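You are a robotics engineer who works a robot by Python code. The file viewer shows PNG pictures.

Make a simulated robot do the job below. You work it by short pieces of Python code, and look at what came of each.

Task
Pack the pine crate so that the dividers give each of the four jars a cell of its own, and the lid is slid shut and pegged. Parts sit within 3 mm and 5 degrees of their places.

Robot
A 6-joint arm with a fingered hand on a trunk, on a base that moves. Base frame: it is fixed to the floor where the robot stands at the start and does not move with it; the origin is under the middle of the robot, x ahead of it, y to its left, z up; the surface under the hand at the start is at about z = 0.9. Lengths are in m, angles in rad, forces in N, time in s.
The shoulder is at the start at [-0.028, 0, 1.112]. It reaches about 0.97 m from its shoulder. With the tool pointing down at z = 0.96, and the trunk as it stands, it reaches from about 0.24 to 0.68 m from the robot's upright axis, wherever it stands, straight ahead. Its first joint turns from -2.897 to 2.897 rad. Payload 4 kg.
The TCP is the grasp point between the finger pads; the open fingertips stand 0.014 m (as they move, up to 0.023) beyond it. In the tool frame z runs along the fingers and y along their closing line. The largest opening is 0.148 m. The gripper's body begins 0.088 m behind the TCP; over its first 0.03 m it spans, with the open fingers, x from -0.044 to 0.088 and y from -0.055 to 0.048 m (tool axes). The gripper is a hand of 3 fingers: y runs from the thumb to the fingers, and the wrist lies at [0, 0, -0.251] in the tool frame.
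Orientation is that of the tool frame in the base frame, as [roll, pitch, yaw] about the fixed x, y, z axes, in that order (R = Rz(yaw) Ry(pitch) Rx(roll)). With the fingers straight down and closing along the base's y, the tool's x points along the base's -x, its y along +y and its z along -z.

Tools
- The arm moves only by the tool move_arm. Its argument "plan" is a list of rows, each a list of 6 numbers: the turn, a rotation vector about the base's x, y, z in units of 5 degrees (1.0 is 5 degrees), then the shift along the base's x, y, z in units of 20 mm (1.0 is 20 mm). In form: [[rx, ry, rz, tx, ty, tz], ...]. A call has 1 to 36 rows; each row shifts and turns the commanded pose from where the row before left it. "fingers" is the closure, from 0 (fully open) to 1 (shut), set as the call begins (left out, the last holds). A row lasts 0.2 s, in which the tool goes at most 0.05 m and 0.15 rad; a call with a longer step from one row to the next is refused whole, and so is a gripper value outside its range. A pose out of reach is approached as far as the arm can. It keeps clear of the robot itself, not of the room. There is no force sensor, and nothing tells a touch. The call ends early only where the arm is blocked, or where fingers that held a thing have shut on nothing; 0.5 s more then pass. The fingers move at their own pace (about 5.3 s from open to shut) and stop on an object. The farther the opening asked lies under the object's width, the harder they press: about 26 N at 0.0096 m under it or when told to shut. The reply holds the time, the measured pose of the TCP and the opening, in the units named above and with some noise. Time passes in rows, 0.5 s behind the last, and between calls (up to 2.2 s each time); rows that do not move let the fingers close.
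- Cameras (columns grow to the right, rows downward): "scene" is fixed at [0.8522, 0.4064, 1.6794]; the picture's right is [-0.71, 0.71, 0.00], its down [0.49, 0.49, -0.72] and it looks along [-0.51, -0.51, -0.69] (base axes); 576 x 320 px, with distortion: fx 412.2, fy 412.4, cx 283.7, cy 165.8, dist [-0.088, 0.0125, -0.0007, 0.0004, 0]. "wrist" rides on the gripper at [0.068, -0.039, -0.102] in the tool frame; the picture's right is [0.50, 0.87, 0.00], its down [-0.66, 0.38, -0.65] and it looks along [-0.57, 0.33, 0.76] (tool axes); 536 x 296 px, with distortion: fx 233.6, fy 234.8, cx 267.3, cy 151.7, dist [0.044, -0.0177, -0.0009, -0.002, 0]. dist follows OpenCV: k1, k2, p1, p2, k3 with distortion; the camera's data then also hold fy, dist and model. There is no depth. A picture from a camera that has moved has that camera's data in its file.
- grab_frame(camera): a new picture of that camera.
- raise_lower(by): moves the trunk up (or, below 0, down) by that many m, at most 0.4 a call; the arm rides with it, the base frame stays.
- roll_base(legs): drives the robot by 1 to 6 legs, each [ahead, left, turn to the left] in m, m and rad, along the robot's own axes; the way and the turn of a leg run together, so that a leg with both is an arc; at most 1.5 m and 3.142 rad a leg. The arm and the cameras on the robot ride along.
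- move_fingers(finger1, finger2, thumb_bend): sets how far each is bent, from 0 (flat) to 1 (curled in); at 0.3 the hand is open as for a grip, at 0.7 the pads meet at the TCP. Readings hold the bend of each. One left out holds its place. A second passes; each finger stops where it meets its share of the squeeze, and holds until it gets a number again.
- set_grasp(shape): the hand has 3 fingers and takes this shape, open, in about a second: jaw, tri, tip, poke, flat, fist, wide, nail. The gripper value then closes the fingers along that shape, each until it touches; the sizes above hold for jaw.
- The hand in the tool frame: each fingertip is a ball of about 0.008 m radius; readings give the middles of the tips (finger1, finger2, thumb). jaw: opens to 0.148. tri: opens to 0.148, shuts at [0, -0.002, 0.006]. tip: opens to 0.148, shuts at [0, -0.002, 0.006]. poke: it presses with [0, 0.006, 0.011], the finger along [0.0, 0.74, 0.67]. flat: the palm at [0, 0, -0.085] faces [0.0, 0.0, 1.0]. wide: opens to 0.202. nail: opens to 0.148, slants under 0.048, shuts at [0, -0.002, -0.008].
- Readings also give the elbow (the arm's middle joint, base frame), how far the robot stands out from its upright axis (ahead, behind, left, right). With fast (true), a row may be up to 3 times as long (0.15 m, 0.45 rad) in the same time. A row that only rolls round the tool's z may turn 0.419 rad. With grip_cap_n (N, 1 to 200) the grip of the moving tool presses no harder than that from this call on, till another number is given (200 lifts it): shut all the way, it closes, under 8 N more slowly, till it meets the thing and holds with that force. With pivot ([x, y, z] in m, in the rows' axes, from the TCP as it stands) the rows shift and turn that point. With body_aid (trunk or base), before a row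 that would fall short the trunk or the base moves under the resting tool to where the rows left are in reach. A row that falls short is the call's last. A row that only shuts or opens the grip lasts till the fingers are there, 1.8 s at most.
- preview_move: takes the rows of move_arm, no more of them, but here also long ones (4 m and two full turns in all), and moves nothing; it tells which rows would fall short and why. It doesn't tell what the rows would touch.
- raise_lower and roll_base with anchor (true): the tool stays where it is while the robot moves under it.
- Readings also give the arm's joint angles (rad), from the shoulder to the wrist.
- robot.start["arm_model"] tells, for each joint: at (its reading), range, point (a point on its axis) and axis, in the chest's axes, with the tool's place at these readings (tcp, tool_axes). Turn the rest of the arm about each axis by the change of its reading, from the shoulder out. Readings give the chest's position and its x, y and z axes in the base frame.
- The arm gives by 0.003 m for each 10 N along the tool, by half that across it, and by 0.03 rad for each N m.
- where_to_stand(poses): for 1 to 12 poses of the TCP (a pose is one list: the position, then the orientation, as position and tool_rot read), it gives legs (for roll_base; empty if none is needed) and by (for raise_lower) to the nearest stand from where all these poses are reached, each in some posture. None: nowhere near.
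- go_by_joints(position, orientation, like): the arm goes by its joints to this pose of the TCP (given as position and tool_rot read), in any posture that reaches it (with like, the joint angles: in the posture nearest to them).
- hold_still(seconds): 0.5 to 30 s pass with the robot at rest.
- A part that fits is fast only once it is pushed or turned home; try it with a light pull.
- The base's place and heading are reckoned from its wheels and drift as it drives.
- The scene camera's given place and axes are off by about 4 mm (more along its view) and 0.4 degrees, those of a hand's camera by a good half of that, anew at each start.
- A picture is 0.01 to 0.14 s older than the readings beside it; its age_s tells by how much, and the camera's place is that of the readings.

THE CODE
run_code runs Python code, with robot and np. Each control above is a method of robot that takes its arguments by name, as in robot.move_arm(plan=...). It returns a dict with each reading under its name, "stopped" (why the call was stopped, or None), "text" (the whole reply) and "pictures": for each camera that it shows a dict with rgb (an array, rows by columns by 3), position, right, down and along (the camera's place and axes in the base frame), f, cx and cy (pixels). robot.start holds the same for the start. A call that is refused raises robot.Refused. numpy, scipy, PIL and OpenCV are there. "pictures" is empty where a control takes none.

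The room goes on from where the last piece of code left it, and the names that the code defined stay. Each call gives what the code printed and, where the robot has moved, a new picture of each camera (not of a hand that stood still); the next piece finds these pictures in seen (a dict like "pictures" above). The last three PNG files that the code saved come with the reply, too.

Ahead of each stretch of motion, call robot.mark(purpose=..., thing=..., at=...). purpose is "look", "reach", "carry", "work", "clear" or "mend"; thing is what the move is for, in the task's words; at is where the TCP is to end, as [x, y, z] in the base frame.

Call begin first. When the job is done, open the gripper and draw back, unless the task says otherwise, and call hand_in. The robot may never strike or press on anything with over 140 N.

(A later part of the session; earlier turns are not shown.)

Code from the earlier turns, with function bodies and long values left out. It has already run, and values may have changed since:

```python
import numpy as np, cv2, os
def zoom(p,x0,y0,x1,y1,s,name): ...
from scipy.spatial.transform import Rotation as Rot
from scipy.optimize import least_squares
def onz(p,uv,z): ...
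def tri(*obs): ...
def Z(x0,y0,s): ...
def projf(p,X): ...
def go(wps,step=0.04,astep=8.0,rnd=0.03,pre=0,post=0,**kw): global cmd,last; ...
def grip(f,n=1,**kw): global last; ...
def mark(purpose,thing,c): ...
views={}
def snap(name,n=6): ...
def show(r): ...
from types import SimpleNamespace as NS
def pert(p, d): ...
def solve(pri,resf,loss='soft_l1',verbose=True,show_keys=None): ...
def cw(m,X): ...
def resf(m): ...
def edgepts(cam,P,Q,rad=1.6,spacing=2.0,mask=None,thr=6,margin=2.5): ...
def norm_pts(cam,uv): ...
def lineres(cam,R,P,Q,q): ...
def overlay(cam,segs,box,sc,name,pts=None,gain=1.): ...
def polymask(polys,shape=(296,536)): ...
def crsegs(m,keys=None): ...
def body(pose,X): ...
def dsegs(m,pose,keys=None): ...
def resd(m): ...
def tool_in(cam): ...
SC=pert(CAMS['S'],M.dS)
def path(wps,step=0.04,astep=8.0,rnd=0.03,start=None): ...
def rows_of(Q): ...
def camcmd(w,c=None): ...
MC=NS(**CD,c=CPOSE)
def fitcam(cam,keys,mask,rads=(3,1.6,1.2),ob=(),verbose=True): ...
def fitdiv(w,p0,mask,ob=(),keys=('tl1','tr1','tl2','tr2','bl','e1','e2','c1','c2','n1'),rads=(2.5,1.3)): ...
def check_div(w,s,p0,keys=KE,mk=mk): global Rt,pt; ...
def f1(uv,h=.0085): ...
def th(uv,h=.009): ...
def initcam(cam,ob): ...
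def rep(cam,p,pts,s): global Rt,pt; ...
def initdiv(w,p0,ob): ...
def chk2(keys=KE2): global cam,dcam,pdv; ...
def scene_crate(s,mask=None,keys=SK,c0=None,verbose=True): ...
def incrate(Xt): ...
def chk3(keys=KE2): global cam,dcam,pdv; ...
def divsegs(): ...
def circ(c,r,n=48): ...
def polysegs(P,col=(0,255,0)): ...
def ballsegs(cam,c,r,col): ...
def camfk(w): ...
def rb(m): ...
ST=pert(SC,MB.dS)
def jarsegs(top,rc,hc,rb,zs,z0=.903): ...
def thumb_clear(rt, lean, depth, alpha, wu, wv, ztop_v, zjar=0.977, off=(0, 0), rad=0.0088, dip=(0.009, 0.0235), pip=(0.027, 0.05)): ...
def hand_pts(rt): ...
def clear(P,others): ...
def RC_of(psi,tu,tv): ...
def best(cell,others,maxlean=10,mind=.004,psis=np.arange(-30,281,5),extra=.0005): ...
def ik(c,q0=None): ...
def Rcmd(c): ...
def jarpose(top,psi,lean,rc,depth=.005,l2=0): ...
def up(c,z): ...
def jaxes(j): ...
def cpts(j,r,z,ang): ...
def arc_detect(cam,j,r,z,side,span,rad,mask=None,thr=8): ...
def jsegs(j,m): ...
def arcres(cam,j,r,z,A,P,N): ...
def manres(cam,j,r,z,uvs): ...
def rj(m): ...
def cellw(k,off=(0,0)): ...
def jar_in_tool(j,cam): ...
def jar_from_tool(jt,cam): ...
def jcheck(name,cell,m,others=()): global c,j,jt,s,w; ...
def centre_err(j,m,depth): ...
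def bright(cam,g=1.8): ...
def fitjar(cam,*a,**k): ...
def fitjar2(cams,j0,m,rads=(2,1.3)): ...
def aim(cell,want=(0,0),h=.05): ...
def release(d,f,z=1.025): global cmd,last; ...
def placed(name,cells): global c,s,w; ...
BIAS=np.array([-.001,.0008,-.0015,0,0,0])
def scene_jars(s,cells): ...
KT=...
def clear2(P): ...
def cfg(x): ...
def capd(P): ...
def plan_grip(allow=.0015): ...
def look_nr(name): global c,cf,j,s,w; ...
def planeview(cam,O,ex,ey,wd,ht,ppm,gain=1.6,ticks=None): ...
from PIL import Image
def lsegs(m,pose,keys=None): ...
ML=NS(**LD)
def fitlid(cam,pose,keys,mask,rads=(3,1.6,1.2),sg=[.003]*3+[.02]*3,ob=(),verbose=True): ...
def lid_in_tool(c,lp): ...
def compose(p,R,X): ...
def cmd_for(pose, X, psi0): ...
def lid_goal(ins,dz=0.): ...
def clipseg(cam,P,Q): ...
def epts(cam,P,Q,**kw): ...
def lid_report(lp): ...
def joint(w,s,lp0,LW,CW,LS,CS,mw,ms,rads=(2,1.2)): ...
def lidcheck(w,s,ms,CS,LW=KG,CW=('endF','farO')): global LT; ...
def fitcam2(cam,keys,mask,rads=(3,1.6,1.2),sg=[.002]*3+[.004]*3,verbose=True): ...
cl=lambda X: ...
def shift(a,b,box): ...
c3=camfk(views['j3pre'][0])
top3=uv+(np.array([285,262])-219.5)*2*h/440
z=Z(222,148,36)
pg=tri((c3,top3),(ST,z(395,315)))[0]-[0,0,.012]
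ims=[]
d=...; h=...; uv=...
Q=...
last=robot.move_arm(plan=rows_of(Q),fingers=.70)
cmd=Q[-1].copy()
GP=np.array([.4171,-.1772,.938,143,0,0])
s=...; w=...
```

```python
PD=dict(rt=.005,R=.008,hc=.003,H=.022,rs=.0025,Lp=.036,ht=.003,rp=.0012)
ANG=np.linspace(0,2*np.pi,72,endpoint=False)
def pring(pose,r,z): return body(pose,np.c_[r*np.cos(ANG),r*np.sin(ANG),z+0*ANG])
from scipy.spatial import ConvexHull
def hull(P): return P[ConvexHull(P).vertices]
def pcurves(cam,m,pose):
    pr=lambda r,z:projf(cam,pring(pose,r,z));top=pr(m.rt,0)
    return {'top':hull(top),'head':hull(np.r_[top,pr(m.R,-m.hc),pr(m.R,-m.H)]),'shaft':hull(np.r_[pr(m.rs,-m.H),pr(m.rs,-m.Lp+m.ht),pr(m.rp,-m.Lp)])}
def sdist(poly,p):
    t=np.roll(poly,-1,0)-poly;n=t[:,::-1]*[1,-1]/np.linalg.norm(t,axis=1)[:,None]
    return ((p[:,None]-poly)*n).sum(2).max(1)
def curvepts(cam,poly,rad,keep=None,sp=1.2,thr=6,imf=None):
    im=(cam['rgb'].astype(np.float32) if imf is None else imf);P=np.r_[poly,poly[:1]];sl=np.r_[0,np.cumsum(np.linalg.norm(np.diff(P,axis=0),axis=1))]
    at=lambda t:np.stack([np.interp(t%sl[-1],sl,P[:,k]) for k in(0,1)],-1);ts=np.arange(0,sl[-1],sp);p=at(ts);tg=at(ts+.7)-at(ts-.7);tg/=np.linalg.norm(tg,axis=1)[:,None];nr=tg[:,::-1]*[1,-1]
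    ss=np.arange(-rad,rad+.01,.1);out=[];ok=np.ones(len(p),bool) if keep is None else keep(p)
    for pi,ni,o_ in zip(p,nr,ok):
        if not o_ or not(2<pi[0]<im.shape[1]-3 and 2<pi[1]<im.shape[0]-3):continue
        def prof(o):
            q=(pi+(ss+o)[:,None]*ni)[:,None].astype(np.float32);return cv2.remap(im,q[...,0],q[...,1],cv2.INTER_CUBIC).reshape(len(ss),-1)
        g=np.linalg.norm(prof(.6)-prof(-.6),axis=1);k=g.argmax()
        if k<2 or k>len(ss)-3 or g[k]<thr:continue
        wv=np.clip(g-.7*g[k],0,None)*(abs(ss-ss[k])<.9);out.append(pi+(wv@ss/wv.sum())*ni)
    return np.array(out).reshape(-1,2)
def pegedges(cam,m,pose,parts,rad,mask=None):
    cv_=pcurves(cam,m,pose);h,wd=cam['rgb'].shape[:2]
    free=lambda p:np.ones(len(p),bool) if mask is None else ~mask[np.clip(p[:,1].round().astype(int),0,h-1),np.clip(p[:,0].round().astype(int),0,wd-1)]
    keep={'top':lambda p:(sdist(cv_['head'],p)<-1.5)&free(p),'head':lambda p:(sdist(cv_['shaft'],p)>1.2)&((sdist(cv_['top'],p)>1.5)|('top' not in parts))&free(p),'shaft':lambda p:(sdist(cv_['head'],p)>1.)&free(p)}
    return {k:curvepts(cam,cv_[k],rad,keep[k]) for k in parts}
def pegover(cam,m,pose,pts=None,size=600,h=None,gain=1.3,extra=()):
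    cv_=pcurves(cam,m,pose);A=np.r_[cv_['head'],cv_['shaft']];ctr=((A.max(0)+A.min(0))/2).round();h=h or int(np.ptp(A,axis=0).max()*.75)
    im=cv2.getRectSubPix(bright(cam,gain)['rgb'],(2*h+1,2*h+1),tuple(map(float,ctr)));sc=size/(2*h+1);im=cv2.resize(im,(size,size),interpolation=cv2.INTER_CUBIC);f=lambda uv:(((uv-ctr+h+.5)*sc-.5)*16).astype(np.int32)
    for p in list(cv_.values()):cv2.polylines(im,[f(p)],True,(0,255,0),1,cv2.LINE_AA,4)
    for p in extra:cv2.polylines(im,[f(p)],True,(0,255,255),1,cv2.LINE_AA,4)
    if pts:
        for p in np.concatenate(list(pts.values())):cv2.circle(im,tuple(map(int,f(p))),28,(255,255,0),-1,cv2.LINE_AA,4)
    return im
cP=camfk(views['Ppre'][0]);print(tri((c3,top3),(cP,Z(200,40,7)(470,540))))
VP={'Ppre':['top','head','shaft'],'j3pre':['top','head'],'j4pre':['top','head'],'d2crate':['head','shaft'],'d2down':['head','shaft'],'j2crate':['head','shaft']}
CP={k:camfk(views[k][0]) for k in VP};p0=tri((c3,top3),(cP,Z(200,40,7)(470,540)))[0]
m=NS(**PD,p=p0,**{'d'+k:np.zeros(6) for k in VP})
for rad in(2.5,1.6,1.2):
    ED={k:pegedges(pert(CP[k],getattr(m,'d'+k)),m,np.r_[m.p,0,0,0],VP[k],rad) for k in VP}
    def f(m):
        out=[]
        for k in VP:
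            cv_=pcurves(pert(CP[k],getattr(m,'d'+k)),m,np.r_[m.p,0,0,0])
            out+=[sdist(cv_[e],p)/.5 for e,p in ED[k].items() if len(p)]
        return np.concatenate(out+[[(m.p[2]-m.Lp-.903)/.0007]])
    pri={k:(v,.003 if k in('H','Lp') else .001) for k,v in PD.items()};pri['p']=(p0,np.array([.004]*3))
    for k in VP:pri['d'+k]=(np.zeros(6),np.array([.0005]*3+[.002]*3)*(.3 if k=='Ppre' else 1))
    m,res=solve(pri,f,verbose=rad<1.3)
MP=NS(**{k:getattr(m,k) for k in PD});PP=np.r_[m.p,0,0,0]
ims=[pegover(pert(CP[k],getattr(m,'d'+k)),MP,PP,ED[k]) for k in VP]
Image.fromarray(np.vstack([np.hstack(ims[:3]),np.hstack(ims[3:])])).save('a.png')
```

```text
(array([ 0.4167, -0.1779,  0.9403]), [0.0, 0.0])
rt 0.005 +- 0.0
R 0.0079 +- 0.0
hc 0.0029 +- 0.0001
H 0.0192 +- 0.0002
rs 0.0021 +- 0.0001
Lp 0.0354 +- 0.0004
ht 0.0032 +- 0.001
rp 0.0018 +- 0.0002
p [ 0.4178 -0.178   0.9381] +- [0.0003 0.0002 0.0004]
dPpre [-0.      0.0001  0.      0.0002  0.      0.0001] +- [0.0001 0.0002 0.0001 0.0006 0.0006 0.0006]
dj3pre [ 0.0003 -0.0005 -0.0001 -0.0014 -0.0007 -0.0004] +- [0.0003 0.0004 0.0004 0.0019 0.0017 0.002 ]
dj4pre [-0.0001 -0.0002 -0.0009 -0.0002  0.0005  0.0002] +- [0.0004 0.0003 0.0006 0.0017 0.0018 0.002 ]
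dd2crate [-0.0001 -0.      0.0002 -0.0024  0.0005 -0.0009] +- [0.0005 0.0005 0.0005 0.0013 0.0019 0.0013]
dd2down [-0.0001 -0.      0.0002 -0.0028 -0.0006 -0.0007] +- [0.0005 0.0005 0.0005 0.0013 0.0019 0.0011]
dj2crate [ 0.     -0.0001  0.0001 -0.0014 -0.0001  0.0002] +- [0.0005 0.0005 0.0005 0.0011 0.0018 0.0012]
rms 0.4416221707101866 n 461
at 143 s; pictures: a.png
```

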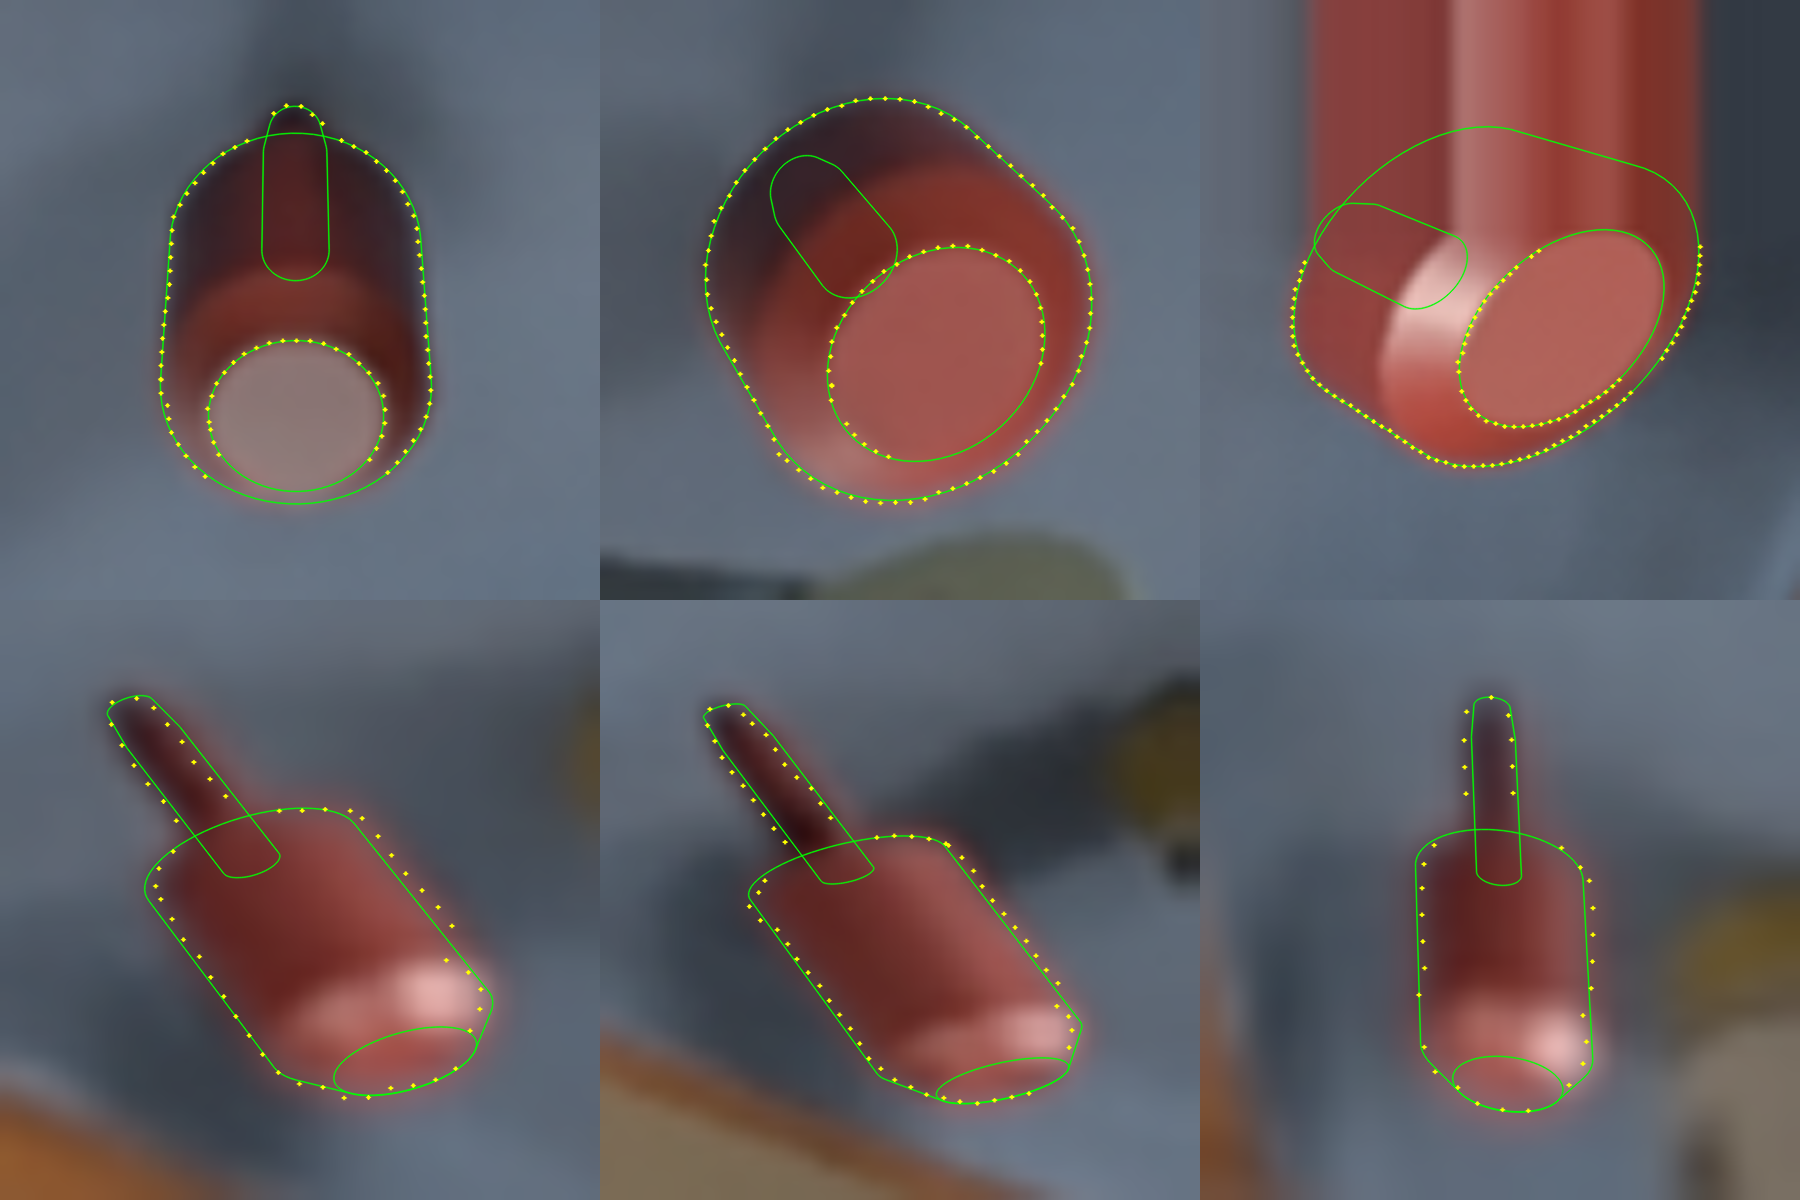

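```python
go([[.4168,-.1762,.9363,143,0,0]],step=.02,fingers=.80,grip_cap_n=12)
w,s=snap('Plow')
def fitpeg(cams,pose,parts,sg,masks=None,rads=(3,1.6,1.2),verbose=True,wts=None):
    d=np.zeros(5);ctr=np.array([0,0,-.008]);masks=masks or [None]*len(cams);wts=wts or [.4]*len(cams)
    def mk(d):
        R=Rot.from_rotvec([d[3],d[4],0])*Rot.from_rotvec(pose[3:]);return np.r_[body(pose,ctr)+d[:3]-R.apply(ctr),R.as_rotvec()]
    for rad in rads:
        ED=[pegedges(c,MP,mk(d),pa,rad,mk_) for c,pa,mk_ in zip(cams,parts,masks)]
        def f(m):
            out=[]
            for c,E,wt in zip(cams,ED,wts):
                cv_=pcurves(c,MP,mk(m.d));out+=[sdist(cv_[e],p)/wt for e,p in E.items() if len(p)]
            return np.concatenate(out)
        m,res=solve({'d':(np.zeros(5),np.array(sg))},f,verbose=verbose and rad==rads[-1]);d=m.d
    return mk(d),ED
def peg_in_tool(c,pp):
    p,R=tool_in(c);print('top in tool',R.T@(pp[:3]-p)*1e3,'tip in tool',R.T@(body(pp,[0,0,-MP.Lp])-p)*1e3)
    return np.r_[R.T@(pp[:3]-p),Rot.from_matrix(R.T@Rot.from_rotvec(pp[3:]).as_matrix()).as_rotvec()]
c=camfk(w);pp,ED=fitpeg([c],PP,[['top','head','shaft']],[.002,.002,.0002,.001,.001]);PT=peg_in_tool(c,pp)
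Image.fromarray(pegover(c,MP,pp,ED[0],size=1000,h=50)).save('a.png')
```

```text
4 rows
t 143.8 cmd [  0.4168  -0.1762   0.9363 143.       0.       0.    ] grip 0.028 stopped None
  read-cmd [ 1.4 -1.6  2.1] 0.07 [0.25 0.14]  fk-cmd [ 1.3 -1.5  0.9] 0.10 [0.17 0.11]
  tips [[0.0207, 0.0119, 0.0071], [-0.0199, 0.0107, 0.006], [0.0006, -0.0216, 0.0062]] q [0.084, 0.096, 0.0, 2.37, 0.028, 0.529, -1.031] chest [0.0158, -0.1613, 1.1155] [-0.263, 0.054]
d [ 0.0005  0.0001 -0.     -0.0001  0.0001] +- [0.0001 0.     0.0002 0.001  0.001 ]
rms 0.5011905990033703 n 103
top in tool [-0.2587  0.0589 -0.9106] tip in tool [-0.2157 -0.0631 34.4845]
at 144 s; pictures: scene, wrist, a.png
```

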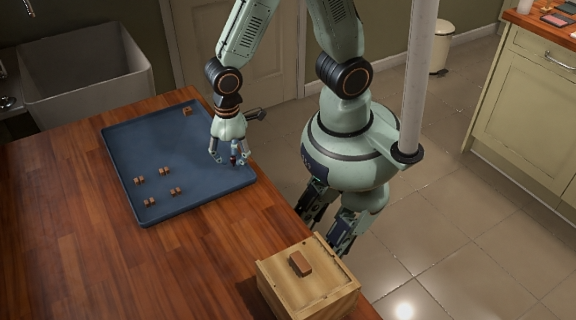

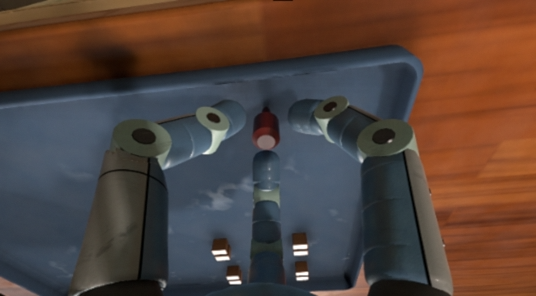

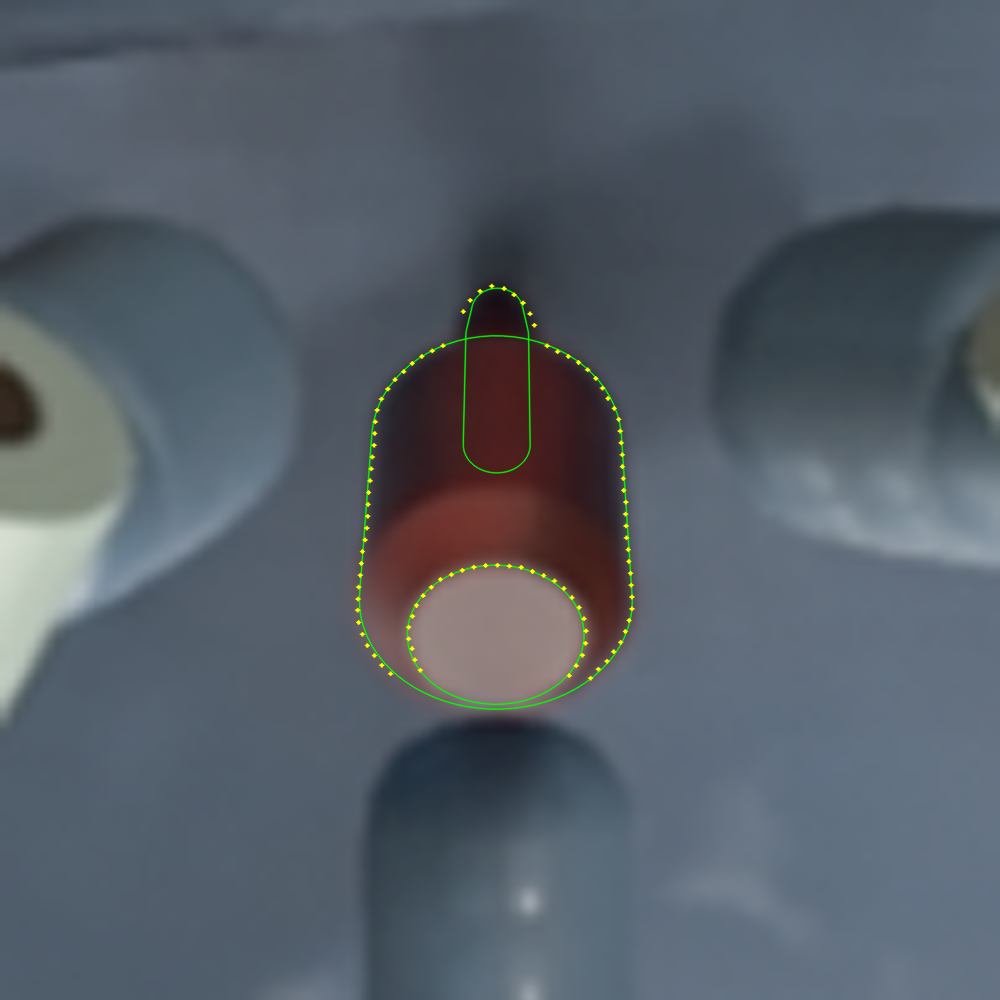

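```python
grip(1.0,grip_cap_n=12)
w,s=snap('Pgrip')
c=camfk(w)
Image.fromarray(np.hstack([pegover(c,MP,pp,size=900,h=45),pegover(dict(ST,rgb=s['rgb']),MP,pp,size=900,h=18)])).save('a.png')
zoom(bright(w,1.4),225,90,310,175,12,'b.png')
```

```text
t 145.2 cmd [  0.4168  -0.1762   0.9363 143.       0.       0.    ] grip 0.0113 stopped None
  read-cmd [ 1.4 -1.8  2.1] 0.07 [0.25 0.14]  fk-cmd [ 1.2 -2.3  0.9] 0.10 [0.17 0.09]
  tips [[0.0116, 0.006, 0.0059], [-0.0121, 0.0069, 0.0047], [0.0002, -0.013, 0.0059]] q [0.086, 0.096, 0.0, 2.37, 0.028, 0.529, -1.033] chest [0.0158, -0.1613, 1.1155] [-0.263, 0.054]
at 145 s; pictures: scene, wrist, a.png, b.png
```

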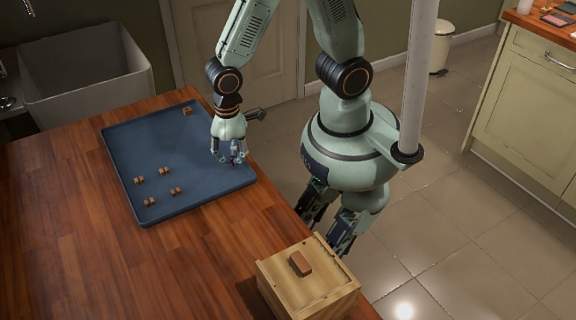

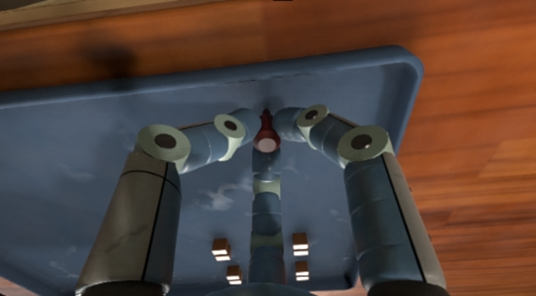

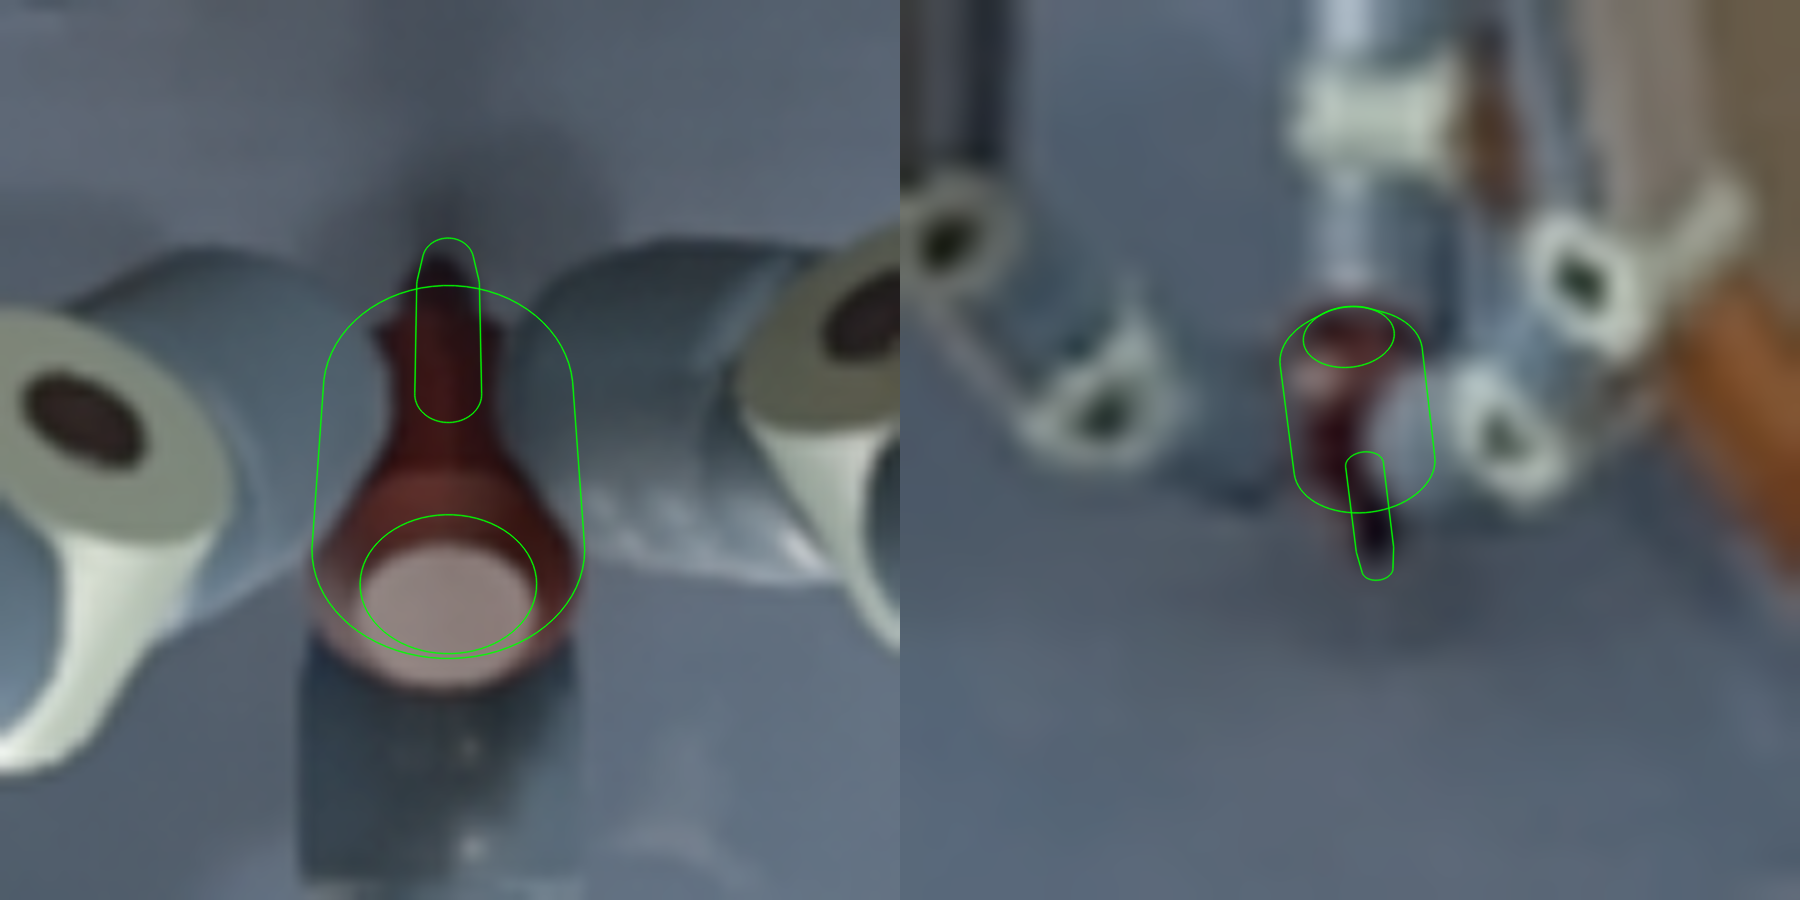

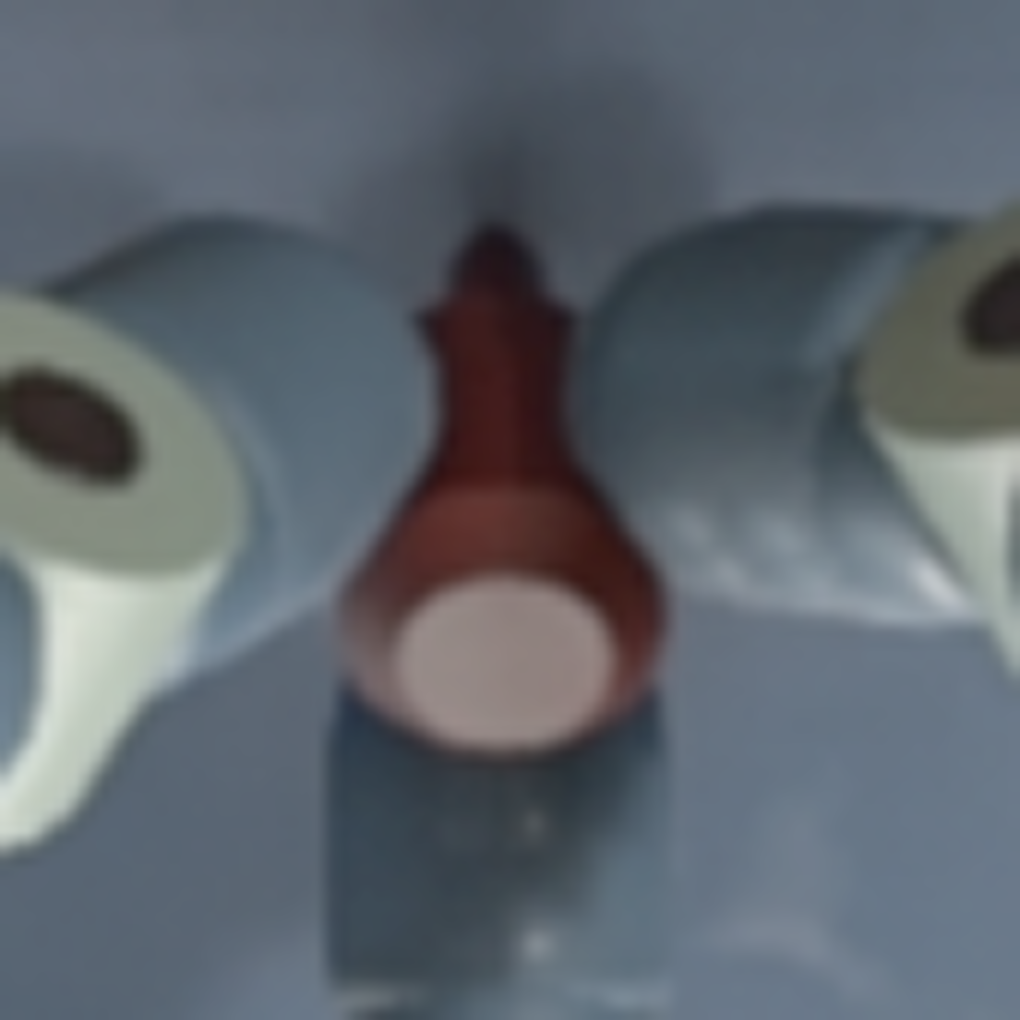

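```python
sP=views['Ppre'][1]
scene_crate(sP,keys=['nearO','farO','backO','endN','endF'])
ZL=MC.c[2]-.0085
HS=onz(SC,Z(245,225,10)(590,183),ZL);HM=cw(MC,[MC.uh,MC.vh,-.0085]);print(HS,HM)
H=(HS+HM)/2
T=np.array([H[0]-.0002,H[1],ZL+.007+.0325,143,0,0])+BIAS
mark('carry','peg',up(T,ZL+.017))
go([up(cmd,1.0),[T[0],.12,1.04,143,0,0],[T[0],T[1],1.04,143,0,0],T],rnd=[.045,.04,.012])
w,s=snap('Phole')
zoom(bright(w,1.2),225,80,310,165,12,'b.png')
zoom(bright(s,1.4),283,212,323,252,25,'c.png')
```

```text
crate moved mm [-0.14  0.54] deg -0.28
[0.4281 0.1882 0.9872] [0.4286 0.1871 0.9872]
14 rows
t 148.4 cmd [  0.4271   0.1885   1.0252 143.       0.       0.    ] grip 0.0113 stopped None
  read-cmd [ 2.4 -2.6  2.5] 0.07 [0.25 0.14]  fk-cmd [ 1.9 -2.   2. ] 0.24 [0.2  0.01]
  tips [[0.0116, 0.006, 0.0059], [-0.0121, 0.0069, 0.0047], [0.0002, -0.013, 0.0059]] q [-0.817, 0.288, 0.0, 1.789, -0.131, 0.967, -0.04] chest [0.0158, -0.1614, 1.1155] [-0.263, 0.054]
at 148 s; pictures: scene, wrist, b.png, c.png
```

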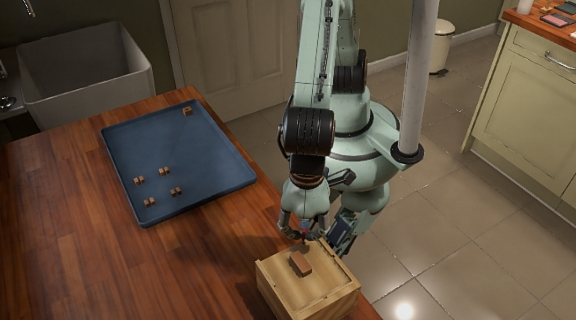

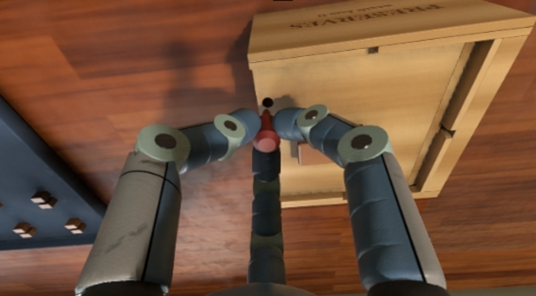

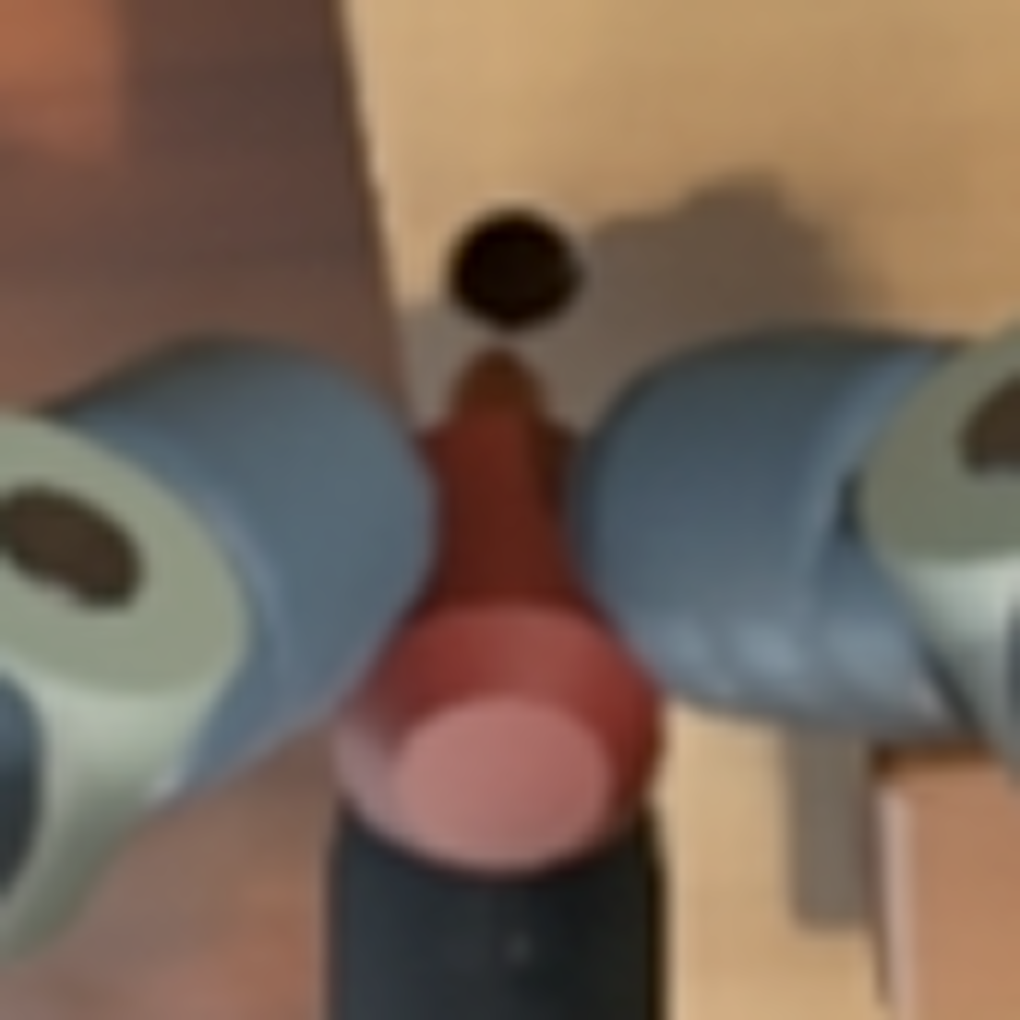

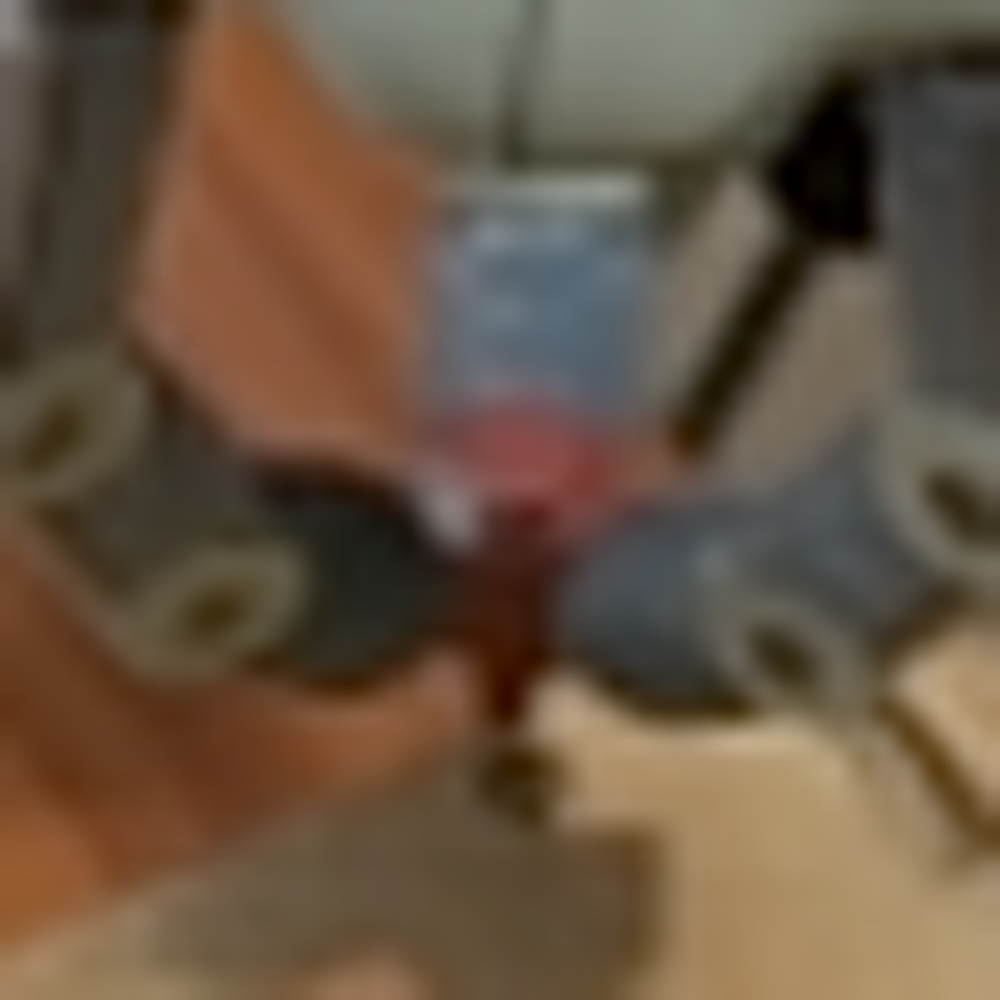

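```python
mkP=polymask([[(90,296),(130,125),(215,108),(245,104),(290,102),(320,100),(392,125),(460,296),(345,296),(338,175),(285,150),(288,296),(246,296),(248,150),(185,180),(175,296)]])
c0=camfk(w);c,pts=fitcam2(c0,['nearO','farO','backO','endN','endF'],mkP)
overlay(c,crsegs(MC,KT),(230,0,536,220),5,'a.png',pts=pts)
# hole
hz=MC.c[2]-.0085;hc=onz(c,Z(225,80,12)(513,268),hz)
hp=curvepts(c,hull(projf(c,circ(hc,.0035)[:-1])),1.8)
X=np.array([onz(c,q,hz) for q in hp]);r=least_squares(lambda a:np.hypot(X[:,0]-a[0],X[:,1]-a[1])-a[2],[hc[0],hc[1],.003]);print('hole',r.x,cl([r.x[0],r.x[1],hz]),np.std(r.fun));HW=np.r_[r.x[:2],hz]
p=epts(c,*lsegs(ML,lid_goal(ML.L),['trail'])[0],mask=mkP,rad=2)
print('trail',np.array([cl(onz(c,q,hz)) for q in p[::6]])[:,:2].T*1e3)
print('hole tri',tri((c,projf(c,HW)[0]),(SC,Z(245,225,10)(590,183))))
# peg
MP.rs=.003;MP.ht=.004;MP.rp=.0015
mkQ=polymask([[(240,100),(258,112),(262,117),(263,127),(252,140),(240,140)],[(290,100),(275,112),(271,117),(271,128),(281,139),(290,139)]])
pt,Rt=tool_in(c);pp0=compose(pt,Rt,PT);pp0[2]+=.002
pp,ED=fitpeg([c],pp0,[['top','head','shaft']],[.0003,.0003,.002,.06,.06],masks=[mkQ],rads=(2,1.6,1.2));PT2=peg_in_tool(c,pp)
tip=body(pp,[0,0,-MP.Lp]);print('tip-hole',(tip-HW)*1e3,'top-hole',(pp[:3]-HW)*1e3,'tcp-hole',(pt-HW)*1e3)
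sc=dict(SC,rgb=s['rgb'])
Image.fromarray(np.hstack([pegover(c,MP,pp,ED[0],size=900,h=38,extra=[projf(c,circ(HW,r.x[2]))]),pegover(sc,MP,pp,size=900,h=14,extra=[projf(sc,circ(HW,r.x[2]))])])).save('b.png')
```

```text
d [ 0.0004 -0.0007 -0.0004  0.0051 -0.0008 -0.0016] +- [0.0001 0.0003 0.0003 0.0017 0.0012 0.0009]
rms 0.15938121000478328 n 287
hole [0.4277 0.1875 0.0038] [-0.0366 -0.0674 -0.0085] 0.0001090022221341784
trail [[-64.3721 -53.1518 -41.8769]
 [-75.7511 -74.398  -74.2641]]
hole tri (array([0.4279, 0.1876, 0.9866]), [0.0002, 0.0002])
d [ 0.0003  0.0003  0.0003 -0.0083  0.0129] +- [0.0003 0.0001 0.0004 0.0041 0.0045]
rms 0.4568272315679933 n 58
top in tool [-0.3446  0.6084 -3.1967] tip in tool [-0.1114 -0.0212 32.1923]
tip-hole [ 1.9498 -1.2365  7.4623] top-hole [ 2.3648 -1.0555 42.8547] tcp-hole [ 1.7376 -1.3191 39.6539]
at 148 s; pictures: a.png, b.png
```

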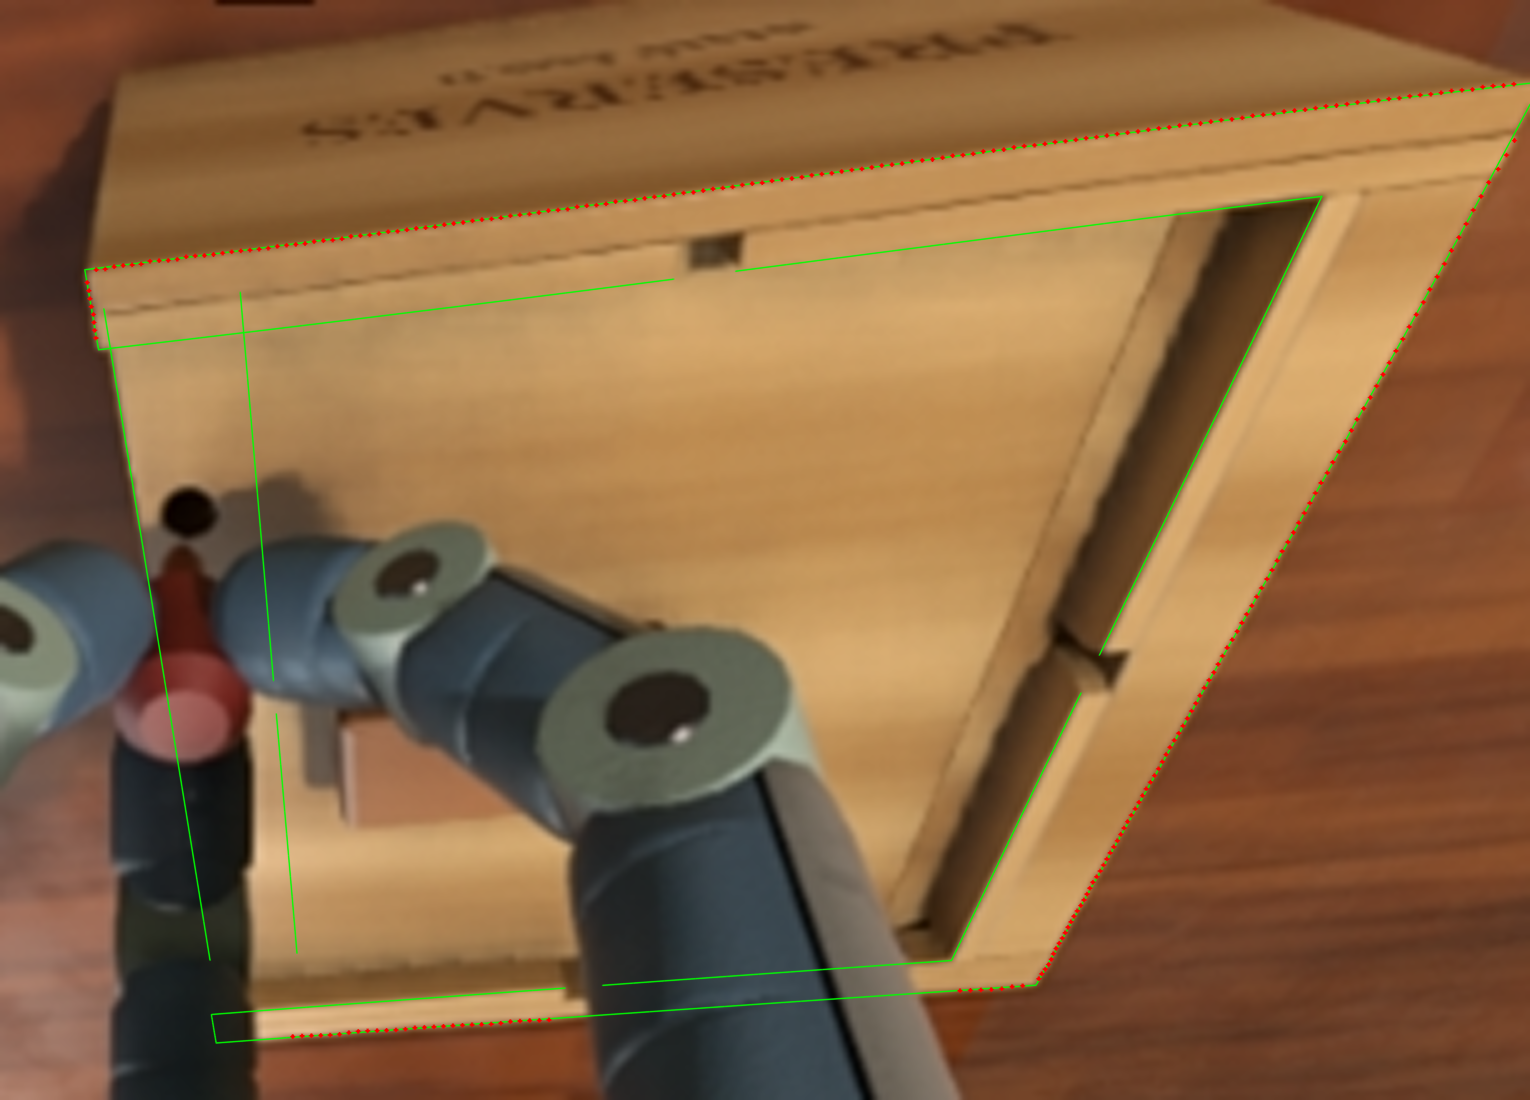

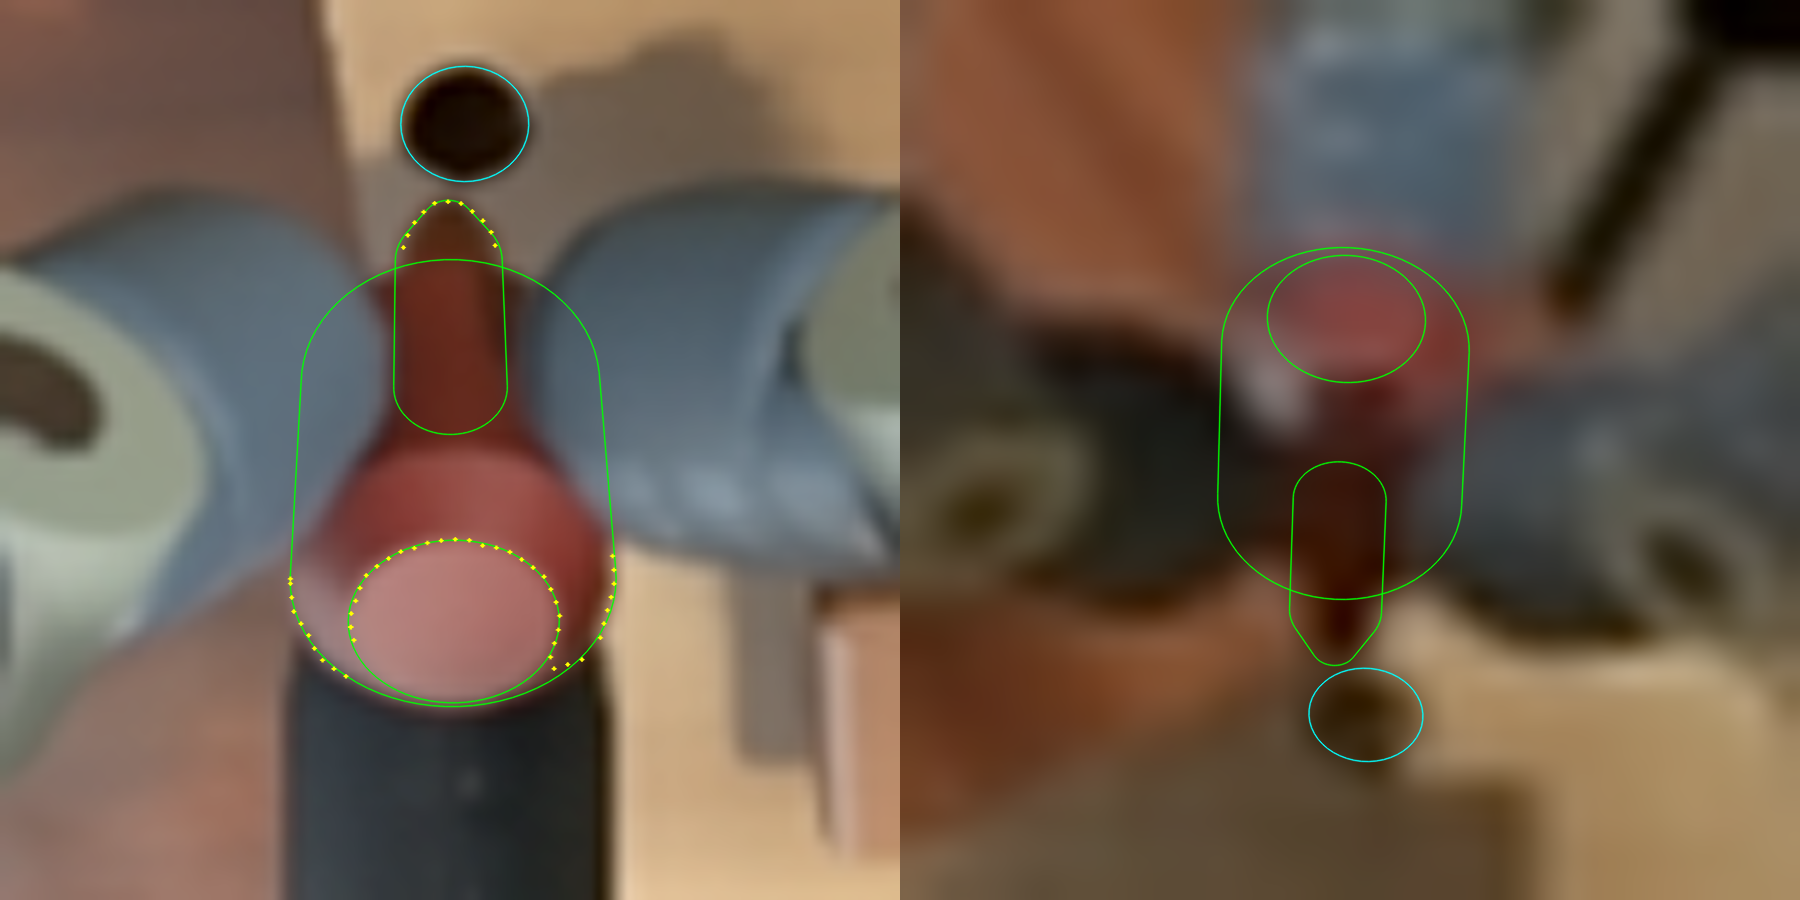

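```python
go([cmd+[-.0014,.0010,-.0055,0,0,0]],step=.01)
w,s=snap('Pmouth')
def pegcheck(w,s,parts=('top','head')):
    global PT2
    c,pts=fitcam2(camfk(w),['nearO','farO','backO','endN','endF'],mkP)
    pt,Rt=tool_in(c);pp=compose(pt,Rt,PT2)
    print('rigid: tip-hole',(body(pp,[0,0,-MP.Lp])-HW)*1e3,'top-hole',(pp[:3]-HW)*1e3,'tcp-hole',(pt-HW)*1e3)
    pf,ED=fitpeg([c],pp,[list(parts)],[.0002,.0002,.003,.01,.01],masks=[mkQ],rads=(2.5,1.6,1.2));peg_in_tool(c,pf);print('fit top-hole',(pf[:3]-HW)*1e3)
    sc=dict(SC,rgb=s['rgb'])
    Image.fromarray(np.hstack([pegover(c,MP,pp,size=900,h=38,extra=[projf(c,circ(HW,.0037))]),pegover(sc,MP,pp,size=900,h=14,extra=[projf(sc,circ(HW,.0037))])])).save('a.png')
    zoom(bright(w,1.4),225,80,310,165,12,'b.png')
pegcheck(w,s)
```

```text
2 rows
t 149.0 cmd [  0.4257   0.1895   1.0197 143.       0.       0.    ] grip 0.0113 stopped None
  read-cmd [ 1.5 -3.1  1.4] 0.07 [0.25 0.14]  fk-cmd [ 1.7 -1.8  1.2] 0.17 [0.18 0.11]
  tips [[0.0116, 0.006, 0.0059], [-0.0121, 0.0069, 0.0047], [0.0002, -0.013, 0.0059]] q [-0.819, 0.295, 0.0, 1.799, -0.131, 0.949, -0.035] chest [0.0158, -0.1613, 1.1155] [-0.263, 0.054]
d [ 0.0005 -0.001  -0.0005  0.0037 -0.0016 -0.0009] +- [0.0001 0.0003 0.0003 0.0016 0.0011 0.0009]
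rms 0.1289968022558958 n 281
rigid: tip-hole [ 0.5607 -0.3709  1.1037] top-hole [ 0.9598 -0.2087 36.4964] tcp-hole [ 0.334  -0.4703 33.2952]
d [ 0.     -0.     -0.     -0.0021 -0.0011] +- [0.0002 0.0001 0.0003 0.008  0.0083]
rms 0.3459050328430883 n 46
top in tool [-0.3603  0.6392 -3.1825] tip in tool [-0.2026 -0.0245 32.2063]
fit top-hole [ 0.9909 -0.1934 36.4824]
at 149 s; pictures: scene, wrist, a.png, b.png
```

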